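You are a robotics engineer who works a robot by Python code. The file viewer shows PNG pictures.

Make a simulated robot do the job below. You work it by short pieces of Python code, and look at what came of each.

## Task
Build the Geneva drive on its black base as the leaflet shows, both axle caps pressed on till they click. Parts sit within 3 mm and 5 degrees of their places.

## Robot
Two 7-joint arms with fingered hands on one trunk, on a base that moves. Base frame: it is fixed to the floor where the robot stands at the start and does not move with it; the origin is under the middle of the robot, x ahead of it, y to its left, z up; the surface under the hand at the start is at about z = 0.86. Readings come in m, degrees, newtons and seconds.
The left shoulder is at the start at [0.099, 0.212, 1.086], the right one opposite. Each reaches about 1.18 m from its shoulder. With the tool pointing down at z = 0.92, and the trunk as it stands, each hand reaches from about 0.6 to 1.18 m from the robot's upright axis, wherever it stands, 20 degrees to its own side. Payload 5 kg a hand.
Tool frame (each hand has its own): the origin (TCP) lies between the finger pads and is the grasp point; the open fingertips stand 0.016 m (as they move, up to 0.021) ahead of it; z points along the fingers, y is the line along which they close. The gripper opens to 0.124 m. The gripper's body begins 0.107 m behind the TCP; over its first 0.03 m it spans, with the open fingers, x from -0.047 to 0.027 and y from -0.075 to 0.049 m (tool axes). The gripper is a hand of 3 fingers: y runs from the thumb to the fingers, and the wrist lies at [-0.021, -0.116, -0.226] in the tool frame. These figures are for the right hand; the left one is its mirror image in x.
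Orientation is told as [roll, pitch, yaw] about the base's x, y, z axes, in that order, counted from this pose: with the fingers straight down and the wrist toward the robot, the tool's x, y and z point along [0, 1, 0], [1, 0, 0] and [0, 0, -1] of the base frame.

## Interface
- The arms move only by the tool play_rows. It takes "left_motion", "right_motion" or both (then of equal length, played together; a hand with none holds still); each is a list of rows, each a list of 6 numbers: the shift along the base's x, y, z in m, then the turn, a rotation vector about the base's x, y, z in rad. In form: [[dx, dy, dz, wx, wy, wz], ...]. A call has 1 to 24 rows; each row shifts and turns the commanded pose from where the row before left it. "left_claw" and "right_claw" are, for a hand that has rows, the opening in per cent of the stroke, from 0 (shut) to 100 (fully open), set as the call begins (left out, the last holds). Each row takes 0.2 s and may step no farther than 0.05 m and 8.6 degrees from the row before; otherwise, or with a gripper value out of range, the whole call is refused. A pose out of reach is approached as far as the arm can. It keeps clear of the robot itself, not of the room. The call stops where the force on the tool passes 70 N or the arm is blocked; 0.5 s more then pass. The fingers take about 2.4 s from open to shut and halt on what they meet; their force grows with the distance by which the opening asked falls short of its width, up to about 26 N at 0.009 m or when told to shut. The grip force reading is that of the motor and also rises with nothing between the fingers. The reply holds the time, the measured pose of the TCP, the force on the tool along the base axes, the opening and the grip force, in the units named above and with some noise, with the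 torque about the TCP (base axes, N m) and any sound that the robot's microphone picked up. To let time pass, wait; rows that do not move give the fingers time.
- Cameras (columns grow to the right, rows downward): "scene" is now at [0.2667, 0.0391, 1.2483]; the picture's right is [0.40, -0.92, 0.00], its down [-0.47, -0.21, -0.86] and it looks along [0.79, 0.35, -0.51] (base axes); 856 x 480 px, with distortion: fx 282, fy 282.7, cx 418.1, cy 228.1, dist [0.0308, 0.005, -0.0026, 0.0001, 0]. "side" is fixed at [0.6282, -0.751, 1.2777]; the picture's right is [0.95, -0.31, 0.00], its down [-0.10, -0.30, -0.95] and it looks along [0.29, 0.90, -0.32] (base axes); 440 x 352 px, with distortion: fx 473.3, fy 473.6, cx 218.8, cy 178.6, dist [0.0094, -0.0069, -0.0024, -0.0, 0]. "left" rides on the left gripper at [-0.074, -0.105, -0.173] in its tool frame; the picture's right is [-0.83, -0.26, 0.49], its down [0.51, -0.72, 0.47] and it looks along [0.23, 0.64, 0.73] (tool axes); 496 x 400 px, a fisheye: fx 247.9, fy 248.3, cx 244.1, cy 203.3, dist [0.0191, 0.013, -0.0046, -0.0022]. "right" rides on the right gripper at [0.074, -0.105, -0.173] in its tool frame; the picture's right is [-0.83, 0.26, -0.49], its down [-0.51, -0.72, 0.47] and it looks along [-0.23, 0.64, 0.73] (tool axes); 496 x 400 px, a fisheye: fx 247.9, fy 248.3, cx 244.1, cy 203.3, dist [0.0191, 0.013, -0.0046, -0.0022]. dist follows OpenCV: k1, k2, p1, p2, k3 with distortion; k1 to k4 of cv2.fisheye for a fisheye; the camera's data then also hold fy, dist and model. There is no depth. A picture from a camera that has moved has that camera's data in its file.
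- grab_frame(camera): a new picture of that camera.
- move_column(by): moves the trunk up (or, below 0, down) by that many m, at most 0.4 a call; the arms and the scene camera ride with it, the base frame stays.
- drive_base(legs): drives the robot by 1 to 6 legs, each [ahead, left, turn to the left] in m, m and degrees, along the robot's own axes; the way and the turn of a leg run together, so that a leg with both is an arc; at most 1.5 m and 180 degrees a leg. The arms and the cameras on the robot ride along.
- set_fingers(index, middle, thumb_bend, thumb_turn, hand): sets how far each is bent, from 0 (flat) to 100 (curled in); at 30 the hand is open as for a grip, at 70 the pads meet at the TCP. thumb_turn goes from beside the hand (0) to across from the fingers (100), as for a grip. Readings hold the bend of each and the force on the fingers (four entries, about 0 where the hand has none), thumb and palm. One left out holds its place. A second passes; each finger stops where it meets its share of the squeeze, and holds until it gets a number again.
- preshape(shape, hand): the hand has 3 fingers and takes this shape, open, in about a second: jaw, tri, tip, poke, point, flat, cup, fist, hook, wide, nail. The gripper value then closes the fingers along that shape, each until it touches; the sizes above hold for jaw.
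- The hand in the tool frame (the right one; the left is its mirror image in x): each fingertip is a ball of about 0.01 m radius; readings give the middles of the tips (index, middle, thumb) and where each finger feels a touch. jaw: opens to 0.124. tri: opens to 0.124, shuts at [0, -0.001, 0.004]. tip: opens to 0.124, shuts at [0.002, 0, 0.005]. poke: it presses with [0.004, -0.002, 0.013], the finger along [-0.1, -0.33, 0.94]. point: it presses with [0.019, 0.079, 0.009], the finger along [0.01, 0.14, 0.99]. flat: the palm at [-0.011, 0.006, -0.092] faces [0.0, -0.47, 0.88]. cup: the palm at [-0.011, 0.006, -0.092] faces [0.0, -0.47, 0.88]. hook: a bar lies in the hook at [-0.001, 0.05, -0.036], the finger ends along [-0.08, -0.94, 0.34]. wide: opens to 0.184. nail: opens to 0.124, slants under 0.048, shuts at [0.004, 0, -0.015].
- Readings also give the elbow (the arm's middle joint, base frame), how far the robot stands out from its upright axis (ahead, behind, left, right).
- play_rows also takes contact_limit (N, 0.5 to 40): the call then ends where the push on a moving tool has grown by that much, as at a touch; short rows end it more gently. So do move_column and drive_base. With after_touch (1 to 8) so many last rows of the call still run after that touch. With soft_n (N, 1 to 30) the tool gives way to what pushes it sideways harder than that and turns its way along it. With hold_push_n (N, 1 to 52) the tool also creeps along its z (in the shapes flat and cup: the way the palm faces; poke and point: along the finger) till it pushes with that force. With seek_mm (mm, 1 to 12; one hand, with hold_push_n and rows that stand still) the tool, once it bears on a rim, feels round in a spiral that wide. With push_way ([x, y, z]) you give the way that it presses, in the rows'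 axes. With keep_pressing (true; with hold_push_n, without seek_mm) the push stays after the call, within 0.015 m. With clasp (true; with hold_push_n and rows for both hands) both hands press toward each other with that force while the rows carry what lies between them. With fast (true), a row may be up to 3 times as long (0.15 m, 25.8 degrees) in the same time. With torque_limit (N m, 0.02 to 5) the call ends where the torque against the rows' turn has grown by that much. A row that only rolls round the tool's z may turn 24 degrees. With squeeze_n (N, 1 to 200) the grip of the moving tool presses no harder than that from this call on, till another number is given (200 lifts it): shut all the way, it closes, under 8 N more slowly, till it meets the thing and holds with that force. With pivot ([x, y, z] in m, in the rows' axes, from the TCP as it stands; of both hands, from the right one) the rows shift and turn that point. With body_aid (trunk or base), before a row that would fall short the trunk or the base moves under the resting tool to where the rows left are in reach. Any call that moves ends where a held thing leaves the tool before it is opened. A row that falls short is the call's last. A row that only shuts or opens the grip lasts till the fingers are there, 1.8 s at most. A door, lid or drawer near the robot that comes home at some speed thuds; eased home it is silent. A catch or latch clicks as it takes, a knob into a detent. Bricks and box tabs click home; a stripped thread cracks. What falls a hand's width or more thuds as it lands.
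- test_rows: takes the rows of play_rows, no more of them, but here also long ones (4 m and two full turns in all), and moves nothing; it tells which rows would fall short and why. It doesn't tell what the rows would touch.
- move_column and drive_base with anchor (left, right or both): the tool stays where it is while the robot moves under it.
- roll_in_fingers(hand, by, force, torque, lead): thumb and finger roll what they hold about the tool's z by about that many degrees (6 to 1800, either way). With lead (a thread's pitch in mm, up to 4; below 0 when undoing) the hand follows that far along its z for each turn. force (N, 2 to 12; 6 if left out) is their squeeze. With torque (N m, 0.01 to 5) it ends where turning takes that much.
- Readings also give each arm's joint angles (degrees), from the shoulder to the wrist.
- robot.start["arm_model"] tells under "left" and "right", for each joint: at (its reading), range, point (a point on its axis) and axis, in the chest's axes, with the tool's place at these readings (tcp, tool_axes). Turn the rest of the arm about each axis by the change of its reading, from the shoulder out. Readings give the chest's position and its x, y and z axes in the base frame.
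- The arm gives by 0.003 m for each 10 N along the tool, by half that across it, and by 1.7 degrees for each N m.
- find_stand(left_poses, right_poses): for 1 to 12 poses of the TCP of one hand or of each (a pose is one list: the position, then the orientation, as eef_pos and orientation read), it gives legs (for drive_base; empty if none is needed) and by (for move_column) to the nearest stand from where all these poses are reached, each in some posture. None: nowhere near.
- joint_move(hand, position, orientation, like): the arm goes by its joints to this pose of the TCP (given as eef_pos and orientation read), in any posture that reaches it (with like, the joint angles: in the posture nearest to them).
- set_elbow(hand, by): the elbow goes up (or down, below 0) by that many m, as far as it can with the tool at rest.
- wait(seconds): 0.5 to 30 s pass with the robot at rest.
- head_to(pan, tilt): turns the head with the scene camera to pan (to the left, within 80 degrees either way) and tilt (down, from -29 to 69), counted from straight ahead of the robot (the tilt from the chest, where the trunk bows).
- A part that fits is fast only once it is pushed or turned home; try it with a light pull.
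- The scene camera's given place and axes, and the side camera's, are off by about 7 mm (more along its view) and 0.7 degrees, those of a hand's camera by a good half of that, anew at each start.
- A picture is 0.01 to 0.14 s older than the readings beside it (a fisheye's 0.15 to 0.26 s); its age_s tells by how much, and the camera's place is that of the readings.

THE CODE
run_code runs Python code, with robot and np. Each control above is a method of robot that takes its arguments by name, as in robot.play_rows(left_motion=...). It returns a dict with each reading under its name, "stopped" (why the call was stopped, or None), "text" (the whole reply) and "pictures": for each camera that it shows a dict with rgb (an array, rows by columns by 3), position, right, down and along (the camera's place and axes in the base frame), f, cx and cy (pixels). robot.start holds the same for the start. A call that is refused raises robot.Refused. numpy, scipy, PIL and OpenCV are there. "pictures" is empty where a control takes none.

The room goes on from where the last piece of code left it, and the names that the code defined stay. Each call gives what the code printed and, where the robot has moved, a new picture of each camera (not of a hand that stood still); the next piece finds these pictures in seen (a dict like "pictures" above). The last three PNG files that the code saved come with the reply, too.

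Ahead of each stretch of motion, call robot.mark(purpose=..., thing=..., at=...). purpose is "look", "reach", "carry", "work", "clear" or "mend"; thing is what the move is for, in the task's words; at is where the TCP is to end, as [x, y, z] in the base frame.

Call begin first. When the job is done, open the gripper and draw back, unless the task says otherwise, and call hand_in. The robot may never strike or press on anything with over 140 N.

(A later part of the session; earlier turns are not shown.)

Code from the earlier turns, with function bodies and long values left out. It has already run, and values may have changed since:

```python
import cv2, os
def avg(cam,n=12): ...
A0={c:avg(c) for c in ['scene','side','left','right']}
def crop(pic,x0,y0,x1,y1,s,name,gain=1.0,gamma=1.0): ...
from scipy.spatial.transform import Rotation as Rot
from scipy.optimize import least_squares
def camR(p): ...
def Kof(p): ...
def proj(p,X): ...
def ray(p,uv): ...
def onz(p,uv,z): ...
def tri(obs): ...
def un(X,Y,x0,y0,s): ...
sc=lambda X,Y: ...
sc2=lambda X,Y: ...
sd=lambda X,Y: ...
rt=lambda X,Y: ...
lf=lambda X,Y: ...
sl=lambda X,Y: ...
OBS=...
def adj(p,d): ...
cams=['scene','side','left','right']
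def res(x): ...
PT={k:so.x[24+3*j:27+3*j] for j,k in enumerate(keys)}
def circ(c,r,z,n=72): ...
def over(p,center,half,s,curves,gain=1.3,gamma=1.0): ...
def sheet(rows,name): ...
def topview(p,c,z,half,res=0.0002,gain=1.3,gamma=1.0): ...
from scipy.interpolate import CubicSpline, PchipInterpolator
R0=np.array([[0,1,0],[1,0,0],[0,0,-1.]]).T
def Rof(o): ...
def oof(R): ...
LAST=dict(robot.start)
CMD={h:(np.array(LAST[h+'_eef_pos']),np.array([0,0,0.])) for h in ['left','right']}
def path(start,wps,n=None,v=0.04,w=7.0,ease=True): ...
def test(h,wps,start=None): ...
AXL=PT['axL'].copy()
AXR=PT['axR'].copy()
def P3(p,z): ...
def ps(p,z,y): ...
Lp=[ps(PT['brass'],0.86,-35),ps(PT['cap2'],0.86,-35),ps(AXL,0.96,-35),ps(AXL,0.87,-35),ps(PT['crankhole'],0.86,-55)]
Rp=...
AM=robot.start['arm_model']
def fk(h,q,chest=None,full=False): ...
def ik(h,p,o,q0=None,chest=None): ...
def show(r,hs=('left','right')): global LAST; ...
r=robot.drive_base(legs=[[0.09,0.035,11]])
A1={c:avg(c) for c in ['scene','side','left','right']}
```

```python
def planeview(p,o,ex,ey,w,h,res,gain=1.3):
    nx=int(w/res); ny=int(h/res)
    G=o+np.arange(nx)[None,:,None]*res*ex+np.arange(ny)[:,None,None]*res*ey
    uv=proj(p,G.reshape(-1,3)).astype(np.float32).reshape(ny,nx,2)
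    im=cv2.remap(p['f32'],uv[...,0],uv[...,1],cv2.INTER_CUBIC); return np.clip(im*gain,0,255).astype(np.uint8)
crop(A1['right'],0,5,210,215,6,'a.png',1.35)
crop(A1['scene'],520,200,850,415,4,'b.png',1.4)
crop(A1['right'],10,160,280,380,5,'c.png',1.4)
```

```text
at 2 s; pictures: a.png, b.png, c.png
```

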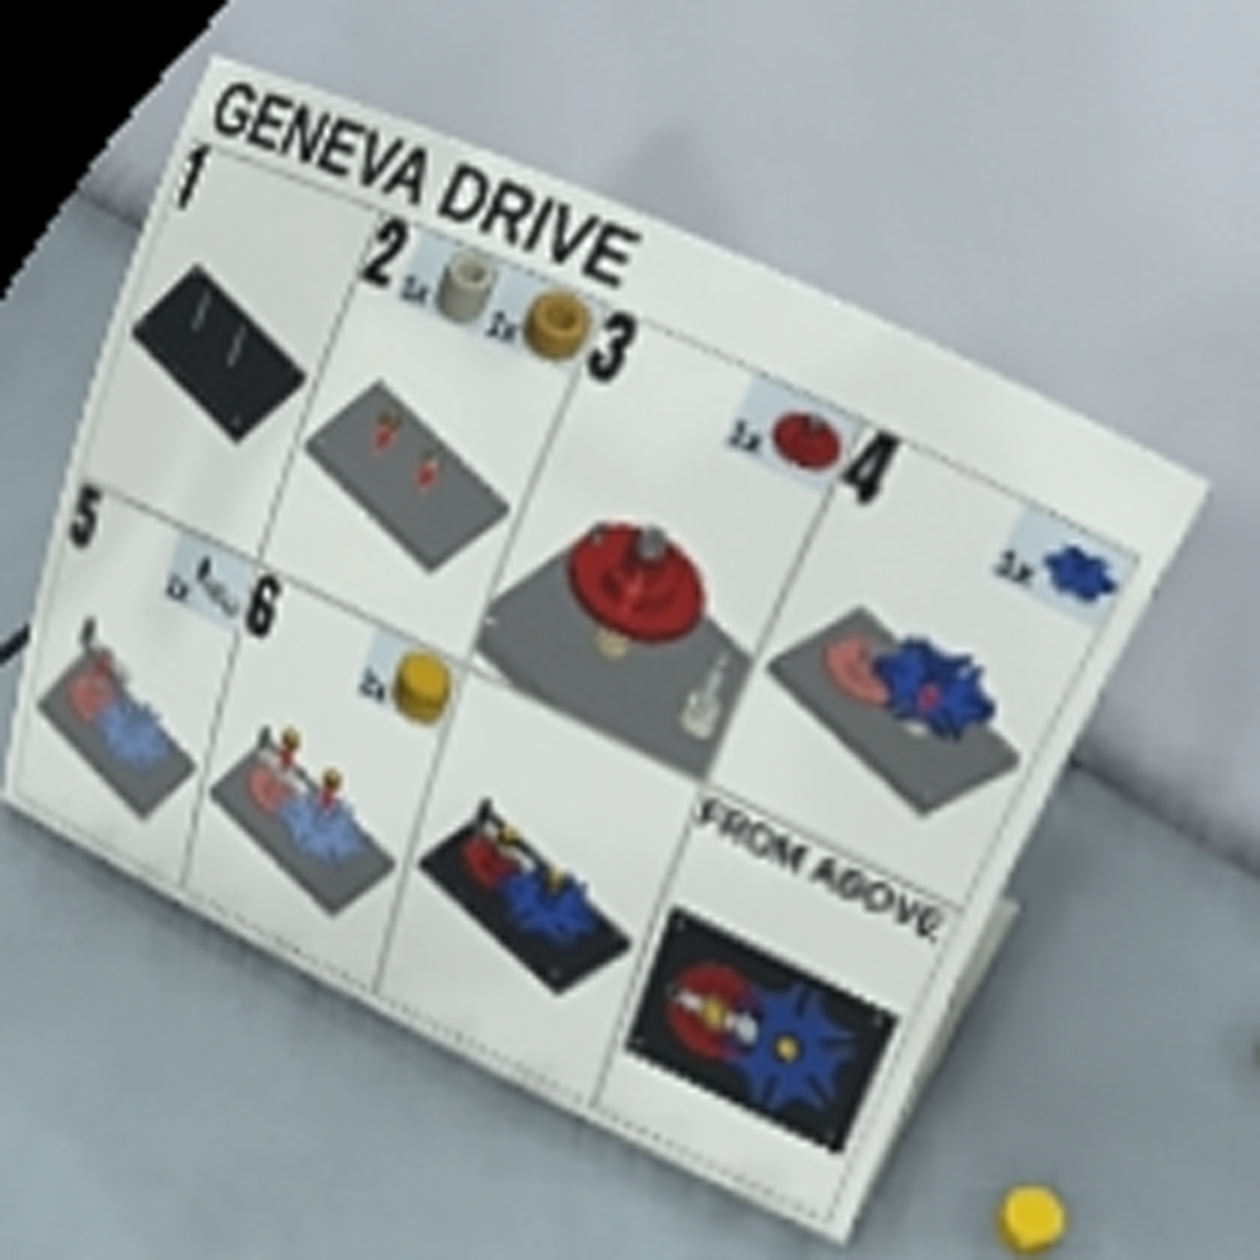

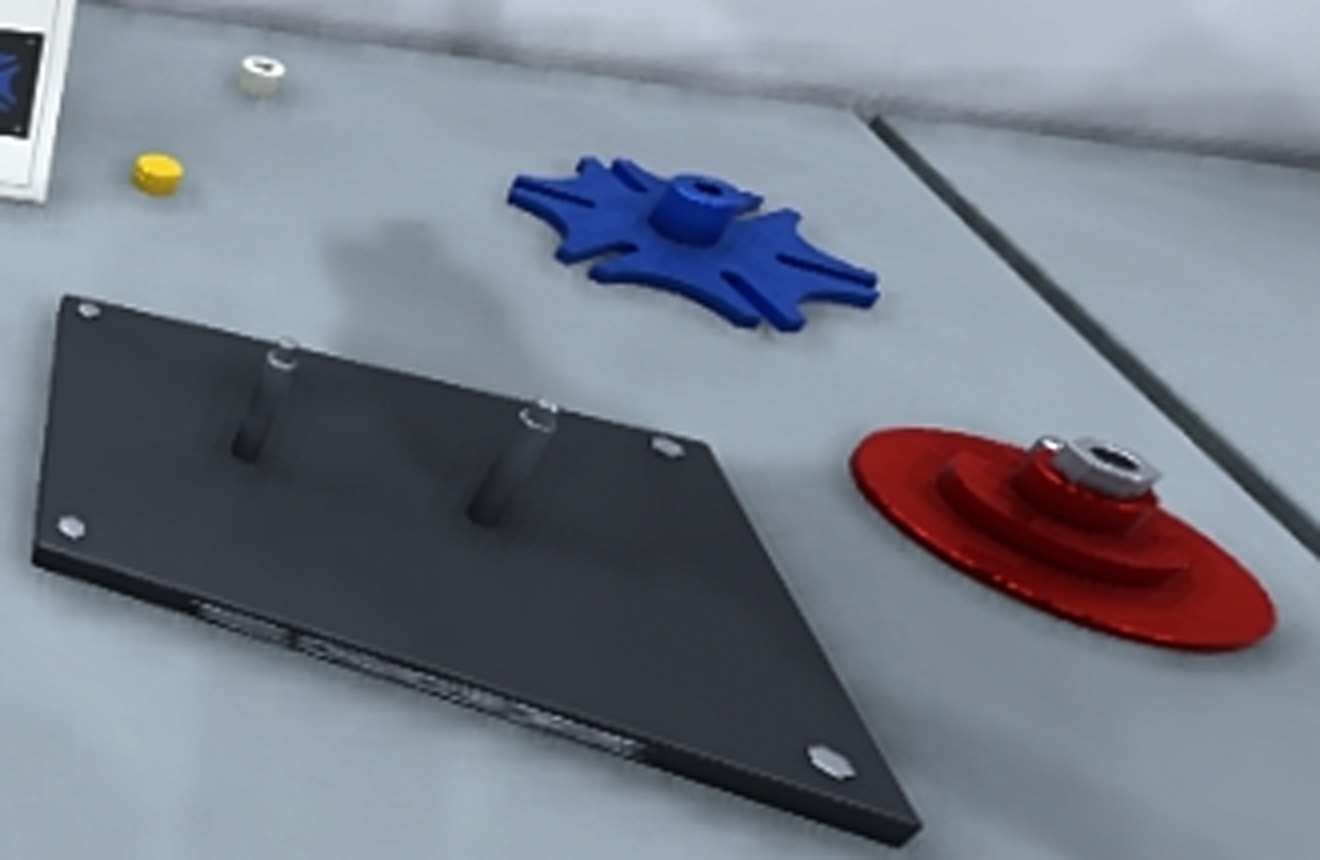

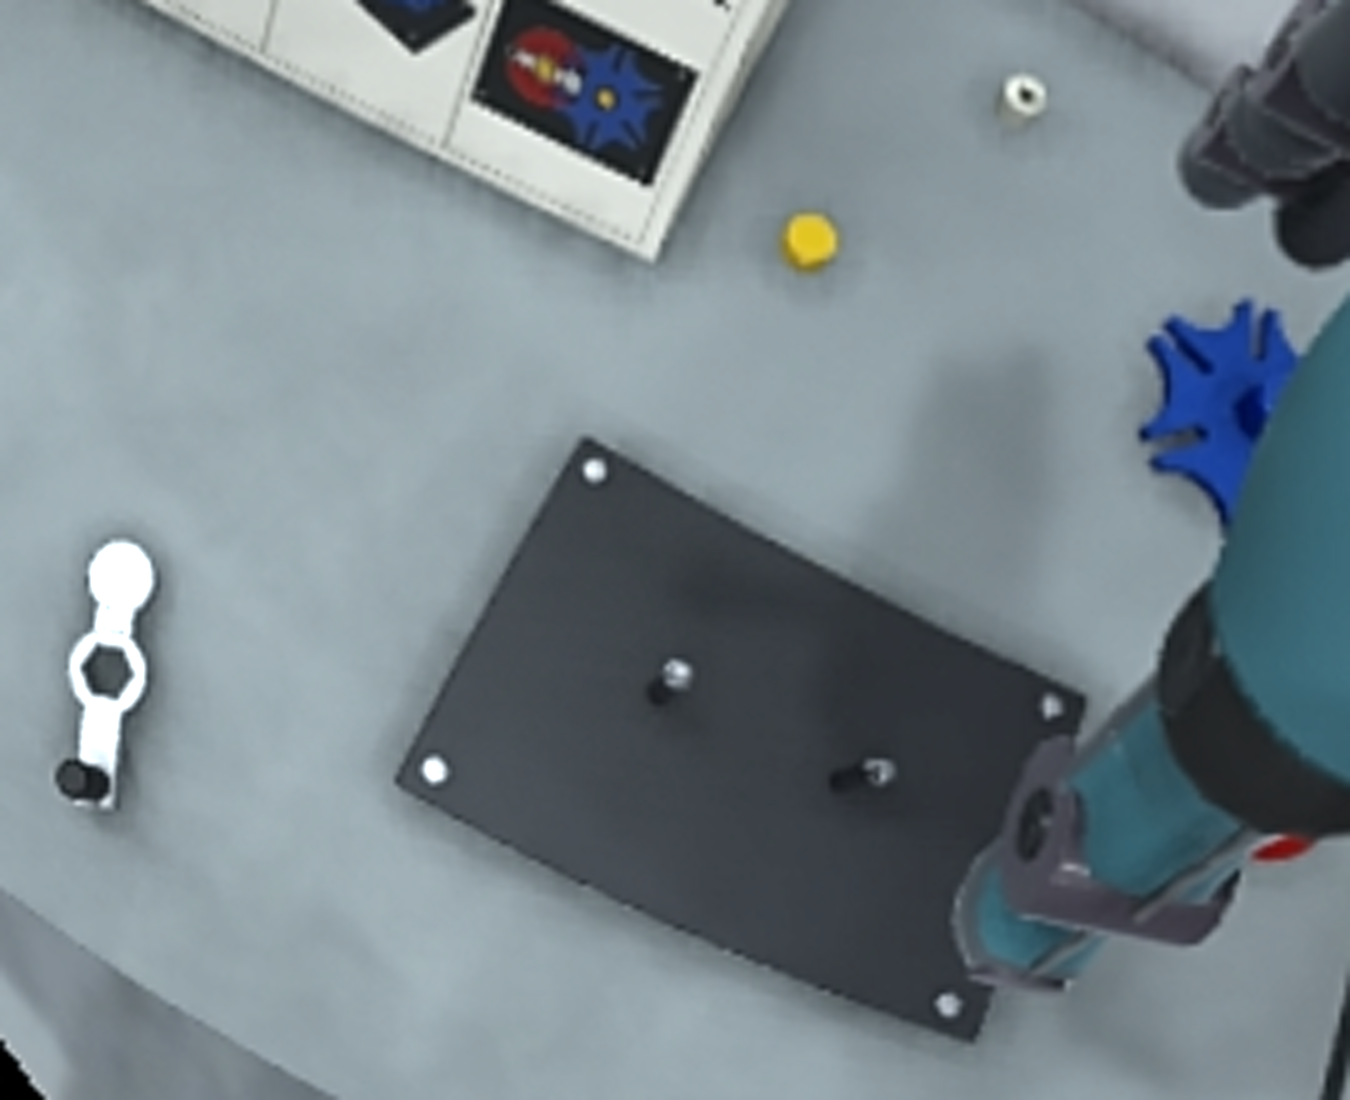

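```python
def avg(cam,n=10):
    fs=[robot.grab_frame(camera=cam)['pictures'][cam] for i in range(n)]
    out=dict(fs[-1]); m=np.mean([f['rgb'].astype(np.float32) for f in fs],0)
    out['rgb']=np.clip(m+.5,0,255).astype(np.uint8); out['f32']=m; out['cam']=cam
    for k in ['position','right','down','along']: out[k]=np.mean([f[k] for f in fs],0)
    out['sd']=np.std([f['position'] for f in fs],0)
    return out
A1={c:avg(c) for c in ['scene','side','left','right']}
print({c:A1[c]['sd'] for c in A1})
V={}; OB=[]
for c in cams: A0[c]['cam']=c; V[c+'0']=A0[c]; V[c+'1']=A1[c]
for k,o in OBS.items():
    for c,uv in o.items(): OB.append((c+'0',k,uv,0.3))
def addobs(v,f,d,s=0.3):
    global OB
    OB=[o for o in OB if not(o[0]==v and o[1] in d)]
    for k,xy in d.items(): OB.append((v,k,f(*xy) if f else tuple(xy),s))
addobs('scene1',lambda X,Y:un(X,Y,520,200,4),dict(sFL=(88,311),sFR=(668,447),sNL=(71,526),sNR=(832,762),white=(262,67),cap1=(159,166),star=(709,189),red=(1115,459),lfBR=(45,202)))
addobs('right1',lambda X,Y:un(X,Y,10,160,5),dict(sFL=(594,469),sFR=(1051,706),sNL=(434,769),sNR=(948,1003),white=(1025,94),cap1=(812,238),crankhole=(107,670),crankcw=(121,574),knob=(74,778),lfBR=(654,263)))
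addobs('right1',lambda X,Y:un(X,Y,0,5,6),dict(lfTR=(1210,484)))
def mount(p,d,e=np.zeros(6)):
    q=dict(p); M=camR(p)
    q['position']=np.array(p['position'])+M.T@d[:3]+e[:3]
    M2=Rot.from_rotvec(d[3:]).as_matrix()@M@Rot.from_rotvec(e[3:]).as_matrix().T
    q['right'],q['down'],q['along']=M2; return q
MNT={c:np.zeros(6) for c in cams}; VE={}
PRI=[]   # (point, axis, value, sigma)
def BA(verbose=True):
    global C
    vs=sorted({o[0] for o in OB}); ks=sorted({o[1] for o in OB}); nv=len(vs)
    for k in ks:
        if k not in PT: PT[k]=tri([(mount(V[o[0]],MNT[V[o[0]]['cam']]),o[2]) for o in OB if o[1]==k])[0]
    byv={v:[o for o in OB if o[0]==v] for v in vs}
    idx={v:[ks.index(o[1]) for o in byv[v]] for v in vs}; uv={v:np.array([o[2] for o in byv[v]]) for v in vs}; sg={v:np.array([o[3] for o in byv[v]])[:,None] for v in vs}
    S={'scene':[.004,.004,.007,.008,.008,.008],'side':[.004,.004,.007,.008,.008,.008],'left':[.0025,.0025,.004,.0045,.0045,.0045],'right':[.0025,.0025,.004,.0045,.0045,.0045]}
    def unp(x): return {c:x[6*i:6*i+6] for i,c in enumerate(cams)},{v:x[24+6*i:30+6*i] for i,v in enumerate(vs)},x[24+6*nv:].reshape(-1,3)
    def f(x):
        m,e,X=unp(x); r=[m[c]/S[c] for c in cams]
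        for v in vs:
            c=V[v]['cam']; r.append(e[v]/([1e-5]*6 if c=='side' else [.0003]*3+[.0009]*3))
            r.append(((proj(mount(V[v],m[c],e[v]),X[idx[v]])-uv[v])/sg[v]).ravel())
        zs=X[[ks.index(k) for k in ['sFL','sFR','sNL','sNR']],2]; r.append((zs-zs.mean())/0.0001)
        r.append(np.array([(X[ks.index(k),a]-val)/s for k,a,val,s in PRI]))
        return np.concatenate(r)
    x0=np.r_[np.concatenate([MNT[c] for c in cams]),np.concatenate([VE.get(v,np.zeros(6)) for v in vs]),np.concatenate([PT[k] for k in ks])]
    so=least_squares(f,x0,x_scale=0.001,max_nfev=15); m,e,X=unp(so.x); MNT.update(m); VE.update(e)
    sd=np.sqrt(np.diag(np.linalg.pinv(so.jac.T@so.jac)))[24+6*nv:].reshape(-1,3)
    C={v:mount(V[v],m[V[v]['cam']],e[v]) for v in vs}
    for i,k in enumerate(ks): PT[k]=X[i]
    print('cost',round(so.cost,1),'dof',len(so.fun)-len(x0))
    if verbose:
        for c in cams: print(c,m[c])
        for i,k in enumerate(ks): print(k,X[i],np.round(sd[i]*1000,1))
    for o in OB:
        d=proj(C[o[0]],PT[o[1]])[0]-o[2]
        if np.abs(d).max()>2.5*o[3]: print('  outlier',o[0],o[1],d)
def cal(p): return mount(p,MNT[p['cam']])
BA()
crop(A1['left'],300,20,496,270,5,'a.png',1.3)
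crop(A1['scene'],340,240,490,370,8,'b.png',1.3)
```

```text
{'scene': array([0., 0., 0.]), 'side': array([0., 0., 0.]), 'left': array([0., 0., 0.]), 'right': array([0., 0., 0.])}
cost 33.5 dof 115
scene [-0.0028 -0.0008  0.0057  0.0044 -0.001  -0.0163]
side [-0.0014 -0.0046  0.0049  0.0057  0.0024  0.0069]
left [-0.0009 -0.0007 -0.0026  0.0041 -0.0004  0.0042]
right [ 0.0015  0.0026  0.0084  0.0005 -0.0001 -0.0015]
axL [0.763  0.1043 0.9392] [2.4 1.9 2.5]
axR [0.7786 0.0265 0.9398] [2.4 2.  2.5]
brass [0.6303 0.4414 0.8759] [2.3 2.2 3. ]
cap1 [0.9687 0.1765 0.8806] [3.1 2.2 2.8]
cap2 [0.6693 0.5134 0.8801] [2.5 2.5 3.1]
crankcw [0.6559 0.2911 0.8751] [2.2 1.8 2.8]
crankhole [0.6265 0.2708 0.8744] [2.2 1.8 2.8]
knob [0.5919 0.2465 0.9011] [2.1 1.7 2.7]
lfBR [0.9129 0.2229 0.8711] [2.9 2.1 2.9]
lfTR [1.0524 0.2675 1.1304] [3.4 2.2 2.5]
red [ 0.9004 -0.1419  0.9075] [2.8 2.4 2.6]
sFL [0.8174 0.1788 0.8814] [2.6 2.  2.6]
sFR [ 0.8582 -0.0318  0.8815] [2.7 2.2 2.6]
sNL [0.6851 0.153  0.8814] [2.2 1.8 2.6]
sNR [ 0.7258 -0.0576  0.8814] [2.3 2.  2.6]
star [ 1.0555 -0.0541  0.9016] [3.4 2.4 2.8]
white [1.1199 0.1461 0.8845] [3.7 2.4 3. ]
at 2 s; pictures: a.png, b.png
```

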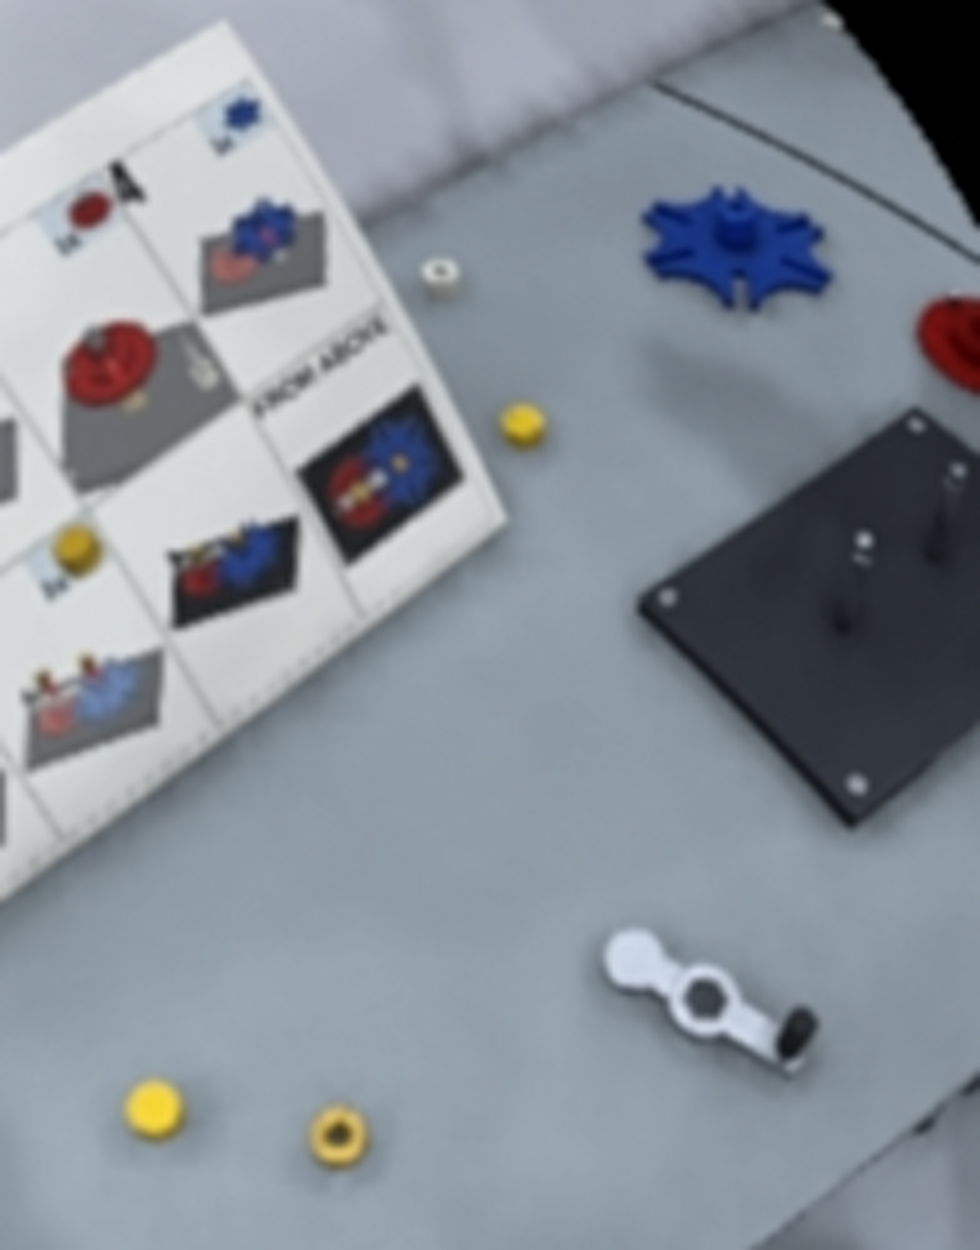

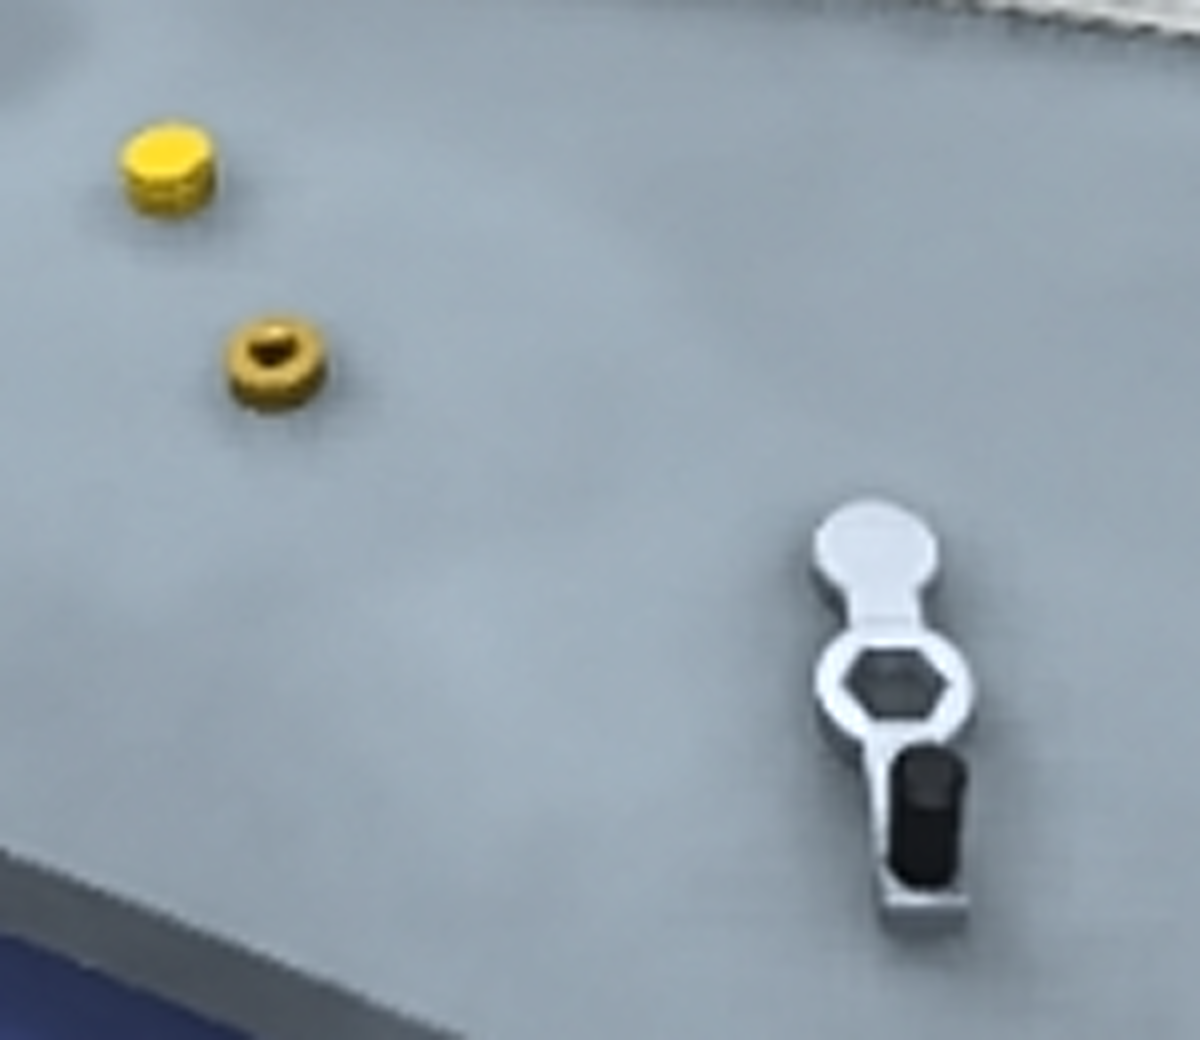

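```python
addobs('left1',lambda X,Y:un(X,Y,300,20,5),dict(sFL=(667,597),sFR=(916,425),sNL=(856,784),axL=(864,540),axR=(958,470),white=(439,271),cap1=(522,419),crankhole=(705,999),crankcw=(634,957),cap2=(154,1107),brass=(338,1134),lfBR=(508,521),lfTR=(224,18)))
addobs('scene1',lambda X,Y:un(X,Y,340,240,8),dict(cap2=(168,149),brass=(275,346),crankhole=(895,684),crankcw=(875,547),knob=(932,775)))
BA()
ZT=0.868
n=np.array([np.cos(np.radians(11)),np.sin(np.radians(11)),0])
for v,uv in [('scene1',[un(470,45,520,200,4),un(873,115,520,200,4),un(1300,165,520,200,4)]),('right1',[un(1075,760,0,5,6),un(1250,868,0,5,6),un(1200,82,10,160,5)]),('left1',[un(370,222,300,20,5),un(655,85,300,20,5)]),('side0',[sd(900,30),sd(1340,240)])]:
    X=onz(C[v],uv,ZT); print(v,(X-PT['white'])@n)
for h in ['left','right']: CMD[h]=(np.array(LAST[h+'_eef_pos']),np.array([0,0,10.9]))
for yw in [35,50]:
    test('right',[(P3(PT['white'],0.93),[0,0,yw]),(P3(PT['white'],0.87),[0,0,yw]),(P3(PT['white'],0.98),[0,0,yw]),(P3(AXR,0.97),[0,0,yw]),(P3(AXR,0.89),[0,0,yw])])
    print(np.round(ik('right',P3(PT['white'],0.88),[0,0,yw])[0]))
for yw in [-20,-35]:
    test('left',[(P3(PT['brass'],0.93),[0,0,yw]),(P3(PT['brass'],0.86),[0,0,yw]),(P3(PT['brass'],0.96),[0,0,yw]),(P3(AXL,0.96),[0,0,yw]),(P3(AXL,0.87),[0,0,yw])])
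```

```text
cost 52.5 dof 151
scene [-0.0028 -0.0006  0.0061  0.0032 -0.0003 -0.0158]
side [-0.0023 -0.0047  0.0065  0.0045  0.0023  0.0071]
left [ 0.0003 -0.0027 -0.0024  0.0074  0.0029  0.0035]
right [ 0.0011  0.0029  0.008  -0.001   0.0003 -0.0017]
axL [0.7625 0.1048 0.9405] [2.3 1.8 2.4]
axR [0.778  0.0272 0.9409] [2.3 1.9 2.4]
brass [0.6304 0.4413 0.8777] [2.2 1.9 2.8]
cap1 [0.9681 0.1773 0.8819] [2.9 2.1 2.7]
cap2 [0.6692 0.5133 0.882 ] [2.3 2.1 2.8]
crankcw [0.6557 0.2913 0.8766] [2.1 1.7 2.6]
crankhole [0.6263 0.2708 0.876 ] [2.1 1.7 2.6]
knob [0.5919 0.2464 0.9025] [2.  1.6 2.5]
lfBR [0.9119 0.2232 0.8726] [2.8 2.  2.7]
lfTR [1.05   0.2673 1.1322] [3.1 2.1 2.4]
red [ 0.8999 -0.1405  0.9085] [2.7 2.3 2.5]
sFL [0.817  0.1794 0.8826] [2.5 1.9 2.5]
sFR [ 0.8577 -0.0307  0.8826] [2.6 2.1 2.5]
sNL [0.6848 0.1535 0.8826] [2.1 1.7 2.5]
sNR [ 0.7256 -0.0565  0.8825] [2.2 2.  2.5]
star [ 1.0548 -0.0529  0.9027] [3.2 2.4 2.7]
white [1.119  0.147  0.8859] [3.5 2.3 2.8]
scene1 [0.1203 0.0948 0.102 ]
right1 [0.1052 0.1047 0.1026]
left1 [0.1074 0.095 ]
side0 [0.1002 0.0982]
right every row is in reach
right fingertips at the last pose, as now bent (base frame): [[0.831, 0.075, 0.887], [0.846, 0.055, 0.886], [0.719, -0.014, 0.889]]
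[115.  21. -61.  57.  63. -67.   7.]
right every row is in reach
right fingertips at the last pose, as now bent (base frame): [[0.817, 0.087, 0.887], [0.836, 0.072, 0.886], [0.732, -0.028, 0.889]]
[114.  19. -56.  51.  70. -69. -15.]
left every row is in reach
left fingertips at the last pose, as now bent (base frame): [[0.827, 0.072, 0.865], [0.835, 0.096, 0.864], [0.696, 0.13, 0.867]]
left every row is in reach
left fingertips at the last pose, as now bent (base frame): [[0.816, 0.057, 0.865], [0.831, 0.077, 0.864], [0.704, 0.146, 0.867]]
at 2 s; pictures: scene, side
```

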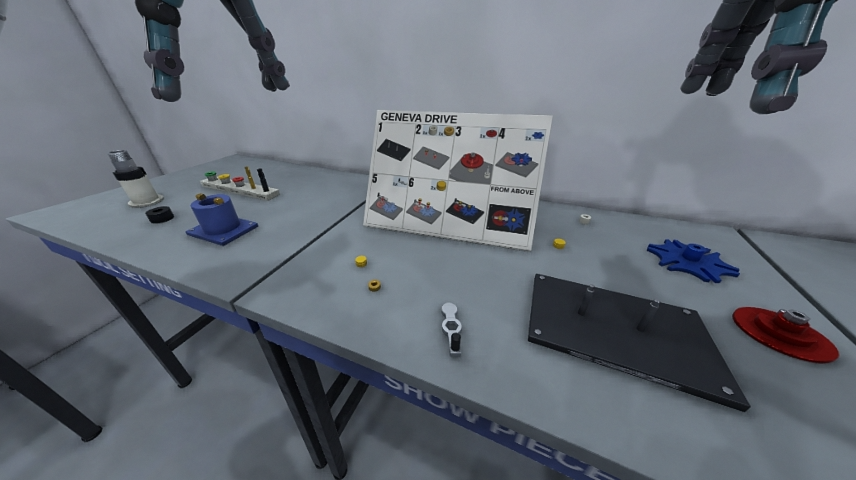

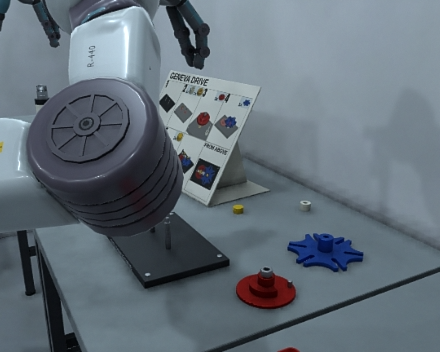

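```python
def go(plans,claw=None,n=None,v=0.04,w=7.0,ease=True,still=0,quiet=False,**kw):
    """plans: {hand:[(pos,ori),...]}"""
    claw=claw or {}
    rows={h:path(CMD[h],wp,n,v,w,ease) for h,wp in plans.items()}
    N=max(len(x) for x in rows.values())
    rows={h:path(CMD[h],wp,N,v,w,ease)+[[0]*6]*still for h,wp in plans.items()}
    N+=still
    for i in range(0,N,24):
        a={h+'_motion':x[i:i+24] for h,x in rows.items()}
        a.update({h+'_claw':c for h,c in claw.items()})
        r=robot.play_rows(**a,**kw)
        if r['stopped']: break
    show(r,tuple(plans) if not quiet else ())
    for h,wp in plans.items():
        if r['stopped'] or 'hold_push_n' in kw or 'soft_n' in kw: CMD[h]=(np.array(r[h+'_eef_pos']),np.array(r[h+'_orientation'] if r['stopped'] and 'contact_limit' not in kw else wp[-1][1],float))
        else: CMD[h]=(np.array(wp[-1][0],float),np.array(wp[-1][1],float))
    return r
robot.mark(purpose='reach',thing='brass spacer and white spacer',at=[0.6304,0.4413,0.925])
r=robot.preshape(shape='nail',hand='left'); show(r,('left',))
YL=-30; YR=35
r=go({'left':[(P3(PT['brass'],1.0)+[-0.008,0.01,0],[0,0,YL+4]),(P3(PT['brass'],0.925),[0,0,YL])],
      'right':[(np.array([1.085,0.125,1.0]),[0,0,YR-2]),(P3(PT['white'],0.935),[0,0,YR])]},claw={'left':28,'right':33})
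A2={c:avg(c) for c in cams}
```

```text
t 2.7 stopped None
  left_eef_pos: [0.5433, 0.5601, 1.2139]
  left_orientation: [-0.1, -0.1, 11.0]
  left_ft_force: [-0.7, -0.2, 0.4]
  left_ft_torque: [-0.01, -0.01, -0.01]
  left_gripper_width: 0.1164
  left_grip_force: 0.0
  left_shape: nail
  left_bend: [31.0, 90.0, 30.0, 97.0]
  left_finger forces: [0.1, 0.0, 0.0, 0.1, 0.1, 0.0]
  left_fingertips: [[-0.001, 0.0709, 0.0031], [0.0133, -0.0039, -0.051], [0.0, -0.0725, 0.0023]]
  left_joint angles: [115.6, 70.8, -22.7, 118.0, 86.9, -115.2, 37.9]
  left_elbow: [0.2292, 0.7393, 1.0887]
t 6.1 stopped None
  left_eef_pos: [0.633, 0.4419, 0.9234]
  left_orientation: [-0.3, -0.1, -29.8]
  left_ft_force: [0.1, 0.3, -0.6]
  left_ft_torque: [0.03, 0.0, -0.03]
  left_gripper_width: 0.0358
  left_grip_force: 0.0
  left_shape: nail
  left_bend: [70.0, 93.0, 50.0, 100.0]
  left_finger forces: [0.0, 0.0, 0.0, 0.1, 0.1, 0.0]
  left_fingertips: [[-0.0044, 0.0275, -0.0137], [0.0132, -0.0032, -0.057], [-0.0026, -0.0287, -0.016]]
  left_joint angles: [86.4, 74.4, -36.0, 127.0, 86.8, -71.3, 7.3]
  left_elbow: [0.1878, 0.7435, 1.0123]
  right_eef_pos: [1.1196, 0.1474, 0.936]
  right_orientation: [0.1, 0.0, 34.9]
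  right_ft_force: [-0.3, 0.3, -1.0]
  right_ft_torque: [-0.01, -0.01, -0.03]
  right_gripper_width: 0.0403
  right_grip_force: 0.1
  right_shape: jaw
  right_bend: [57.0, 57.0, 57.0, 100.0]
  right_finger forces: [0.0, 0.0, 0.0, 0.0, 0.1, 0.1]
  right_fingertips: [[0.0079, 0.0309, 0.0056], [-0.0148, 0.0299, 0.0045], [0.0003, -0.0309, 0.0042]]
  right_joint angles: [121.0, 21.8, -66.6, 56.7, 68.8, -68.2, 8.1]
  right_elbow: [0.6976, -0.2023, 1.055]
  left joints allow a turn about the tool's z of: [190.0, -150.0]
  right joints allow a turn about the tool's z of: [100.0, -40.0]
at 6 s; pictures: scene, right, left, side
```

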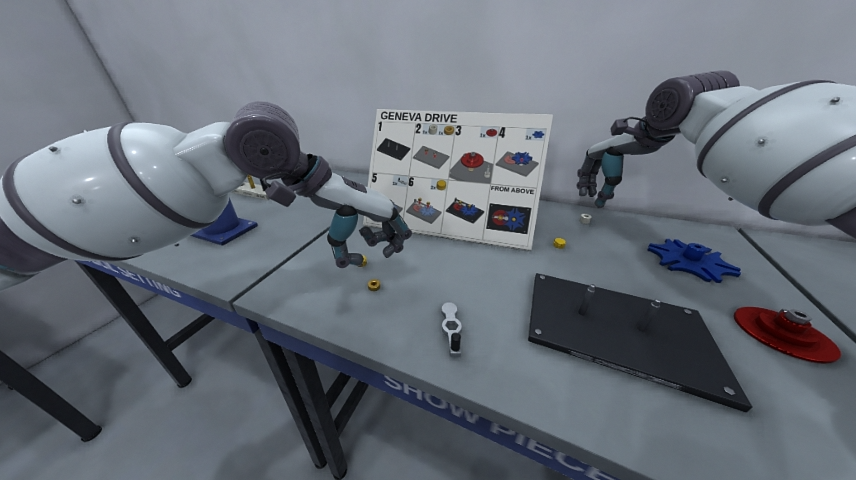

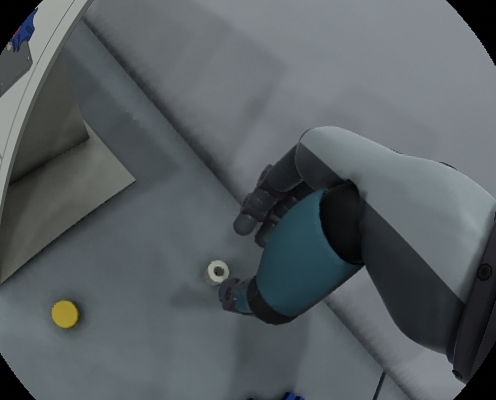

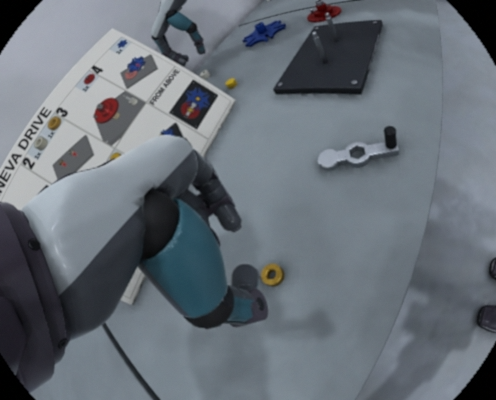

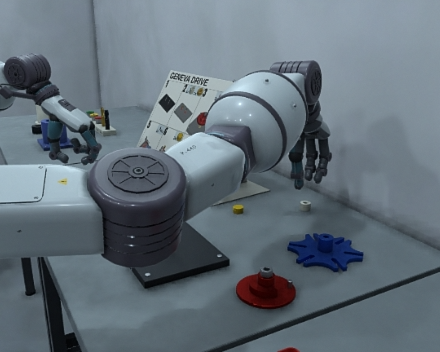

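```python
for c in cams: V[c+'2']=A2[c]
for h in ['left','right']:
    print(h,A1[h]['position'],A2[h]['position'])
def toolof(p):
    h=p['cam']; s=-1 if h=='left' else 1
    Mt=np.array([[-0.83,0.26*s,-0.49*s],[-0.51*s,-0.72,0.47],[-0.23*s,0.64,0.73]]) if h not in MT else MT[h][0]
    pt=np.array([0.074*s,-0.105,-0.173]) if h not in MT else MT[h][1]
    R=camR(p).T@Mt
    return np.array(p['position'])-R@pt,R
MT={}
for h in ['left','right']:
    ms=[];pp=[]
    for p,rd in [(robot.start['pictures'][h],robot.start),(A2[h],LAST)]:
        R=Rof(rd[h+'_orientation']); ms.append(camR(p)@R); pp.append(R.T@(np.array(p['position'])-rd[h+'_eef_pos']))
    print(h,ms,pp); u,s_,vt=np.linalg.svd(np.mean(ms,0)); MT[h]=(u@vt,np.mean(pp,0))
    print(toolof(A1[h])[0],oof(toolof(A1[h])[1]))
def tiles(v,ks,half=14,s=10,gain=1.3,gamma=1.0,name='a.png',cols=5):
    p=C[v] if v in C else cal(V[v]); out=[]; T={}
    for k in ks:
        uv=proj(p,PT[k])[0]
        c=over(p,PT[k],half,s,[PT[k][None]],gain,gamma); cv2.putText(c,k,(3,14),0,0.5,(255,0,255),1); out.append(c)
        T[k]=(int(round(uv[0]))-half,int(round(uv[1]))-half,s,((len(out)-1)%cols)*2*half*s,((len(out)-1)//cols)*2*half*s)
    sheet([out[i:i+cols] for i in range(0,len(out),cols)],name); TL[v]=T
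TL={}
def pick(v,d,s=0.3):
    addobs(v,None,{k:un(X-TL[v][k][3],Y-TL[v][k][4],*TL[v][k][:3]) for k,(X,Y) in d.items()},s)
tiles('left2',['brass','crankhole','crankcw','knob','sFL','sNL','sNR','cap1','white','lfBR','lfTR','axL','axR'],name='a.png')
tiles('right2',['white','cap1'],half=20,name='b.png')
tiles('scene2',['brass','crankhole','sFL','sFR','sNL','sNR','cap1','white','red','star'],name='c.png')
```

```text
left [0.4527 0.4653 1.3876] [0.5063 0.4313 1.0961]
right [0.6626 0.116  1.3811] [0.9934 0.1467 1.1102]
left [array([[-0.8309, -0.2607,  0.4915],
       [ 0.5057, -0.7221,  0.472 ],
       [ 0.2319,  0.6408,  0.7319]]), array([[-0.8292, -0.2628,  0.4933],
       [ 0.508 , -0.7225,  0.469 ],
       [ 0.2331,  0.6395,  0.7326]])] [array([-0.074 , -0.1042, -0.1738]), array([-0.0731, -0.1044, -0.1725])]
[0.5418 0.5573 1.2148] [ 0.0121 -0.1986 10.8611]
right [array([[-0.8295,  0.2602, -0.4942],
       [-0.5075, -0.7206,  0.4724],
       [-0.2332,  0.6427,  0.7298]]), array([[-0.8305,  0.2617, -0.4918],
       [-0.5071, -0.7207,  0.4727],
       [-0.2307,  0.642 ,  0.7312]])] [array([ 0.0736, -0.1033, -0.1744]), array([ 0.0719, -0.1039, -0.1741])]
[0.7781 0.0644 1.2068] [ 0.0984 -0.0435 10.8715]
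at 6 s; pictures: a.png, b.png, c.png
```

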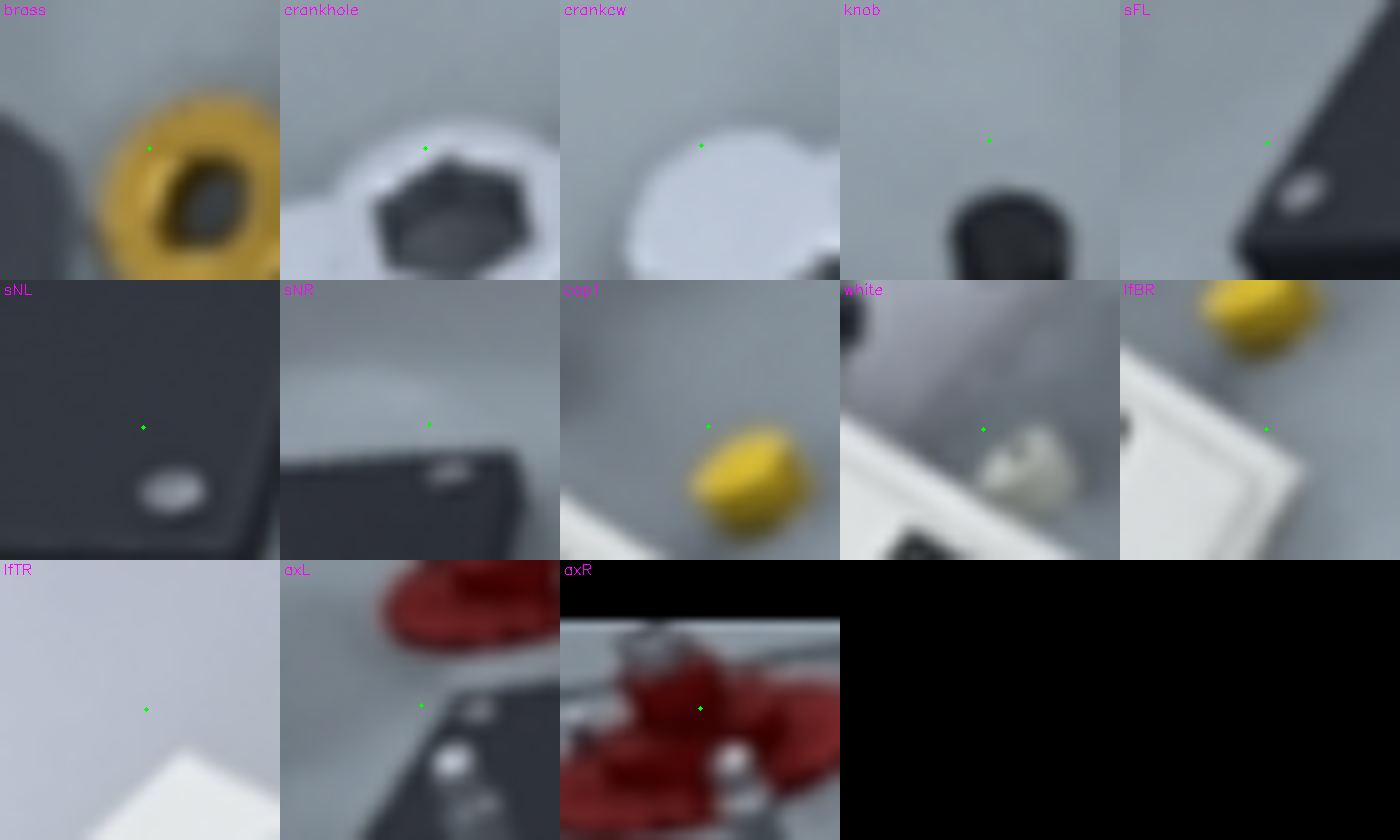

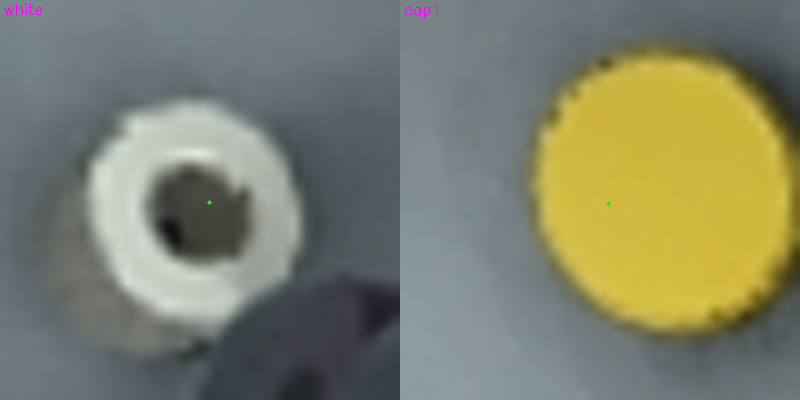

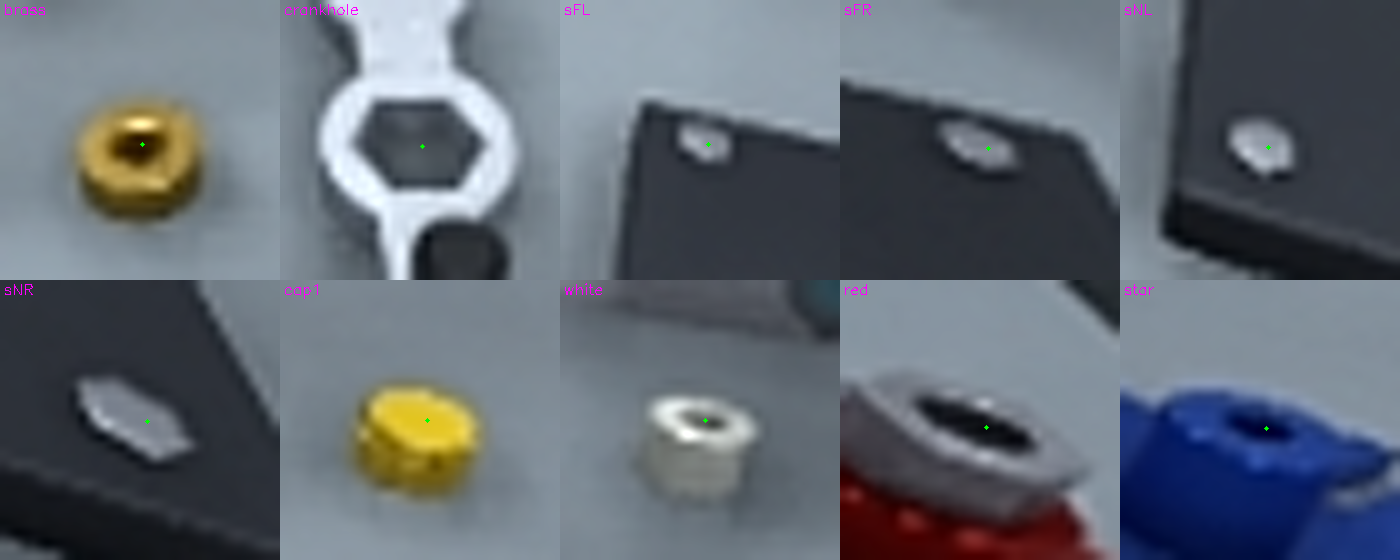

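```python
pick('left2',dict(brass=(203,203),crankhole=(454,221),crankcw=(729,222),knob=(1010,233),sFL=(1302,191),sNL=(172,492),sNR=(449,472),cap1=(742,467),white=(1021,452),lfBR=(1308,469),lfTR=(187,746),axL=(454,760),axR=(733,760),sFR=(0,0)) if False else dict(brass=(203,203),crankhole=(454,221),crankcw=(729,222),knob=(1010,233),sFL=(1302,191),sNL=(172,492),sNR=(449,472),cap1=(742,467),white=(1021,452),lfBR=(1308,469),lfTR=(187,746),axL=(454,760),axR=(733,760)))
pick('right2',dict(white=(196,211),cap1=(669,189)))
pick('scene2',dict(brass=(140,143),crankhole=(419,144),sFL=(705,143),sFR=(977,145),sNL=(1261,145),sNR=(134,419),cap1=(420,418),white=(703,420),red=(974,424),star=(1260,427)))
BA()
```

```text
cost 125.3 dof 201
scene [-0.002   0.0042  0.0045  0.0055  0.0004 -0.0164]
side [ 0.0053  0.0035 -0.006   0.0061  0.0021  0.0064]
left [-0.0037 -0.0041 -0.0038  0.0126  0.0038  0.001 ]
right [ 0.0055  0.0025  0.0129  0.0024  0.003  -0.0016]
axL [0.7678 0.1023 0.9301] [1.1 1.2 2. ]
axR [0.7834 0.0233 0.9303] [1.2 1.2 2. ]
brass [0.6332 0.4462 0.8652] [0.9 0.9 2.1]
cap1 [0.9777 0.1765 0.8692] [1.2 1.2 2.1]
cap2 [0.6734 0.5204 0.8691] [1.  1.  2.2]
crankcw [0.6591 0.2929 0.8642] [0.9 1.  2. ]
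crankhole [0.6287 0.2715 0.8642] [0.9 1.  2. ]
knob [0.594  0.247  0.8908] [0.9 1.  2. ]
lfBR [0.9196 0.2229 0.8604] [1.2 1.2 2.1]
lfTR [1.0617 0.2674 1.1247] [1.7 1.3 2. ]
red [ 0.907  -0.1475  0.8975] [1.5 1.5 2. ]
sFL [0.8231 0.1783 0.8709] [1.1 1.1 2. ]
sFR [ 0.8644 -0.0357  0.8709] [1.3 1.3 2. ]
sNL [0.6885 0.152  0.8708] [1.  1.1 2. ]
sNR [ 0.73   -0.0623  0.8708] [1.3 1.3 2. ]
star [ 1.0646 -0.0581  0.8912] [1.6 1.5 2.1]
white [1.129  0.1451 0.8741] [1.5 1.4 2.2]
  outlier left1 lfTR [0.247  0.8289]
at 6 s; pictures: none, as the robot has not moved
```

```python
def ball(p,X,r=0.01,n=48):
    d=X-np.array(p['position']); D=np.linalg.norm(d); d/=D; a=np.cross(d,[0.3,0.2,1]); a/=np.linalg.norm(a); b=np.cross(d,a)
    t=np.linspace(0,2*np.pi,n+1)[:,None]; return X+r*(np.cos(t)*a+np.sin(t)*b)
def tips(v,h,ft,half=50,s=6):
    P,R=toolof(V[v] if V[v]['cam']==h else V[h+v[-1]]); X=P+np.array(ft)@R.T
    return over(C[v],X.mean(0),half,s,[ball(C[v],x) for x in X],1.6,0.8)
FT2={h:LAST[h+'_fingertips'] for h in ['left','right']}
sheet([[tips('left2','left',FT2['left'],58),tips('right2','right',FT2['right'],58)],[tips('scene2','left',FT2['left'],58),tips('scene2','right',FT2['right'],29,12)]],'a.png')
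sheet([[tips('left0','left',robot.start['left_fingertips'],115,3),tips('right0','right',robot.start['right_fingertips'],115,3)],[tips('side2','left',FT2['left'],34,10),tips('side2','right',FT2['right'],34,10)]],'b.png')
```

```text
Traceback (most recent call last):
  File "code15", line 10, in <module>
    sheet([[tips('left0','left',robot.start['left_fingertips'],115,3),tips('right0','right',robot.start['right_fingertips'],115,3)],[tips('side2','left',FT2['left'],34,10),tips('side2','right',FT2['right'],34,10)]],'b.png')
                                                                                                                                     ~~~~^^^^^^^^^^^^^^^^^^^^^^^^^^^^^^^^^^
  File "code15", line 7, in tips
    return over(C[v],X.mean(0),half,s,[ball(C[v],x) for x in X],1.6,0.8)
                ~^^^
KeyError: 'side2'
at 6 s; pictures: a.png
```

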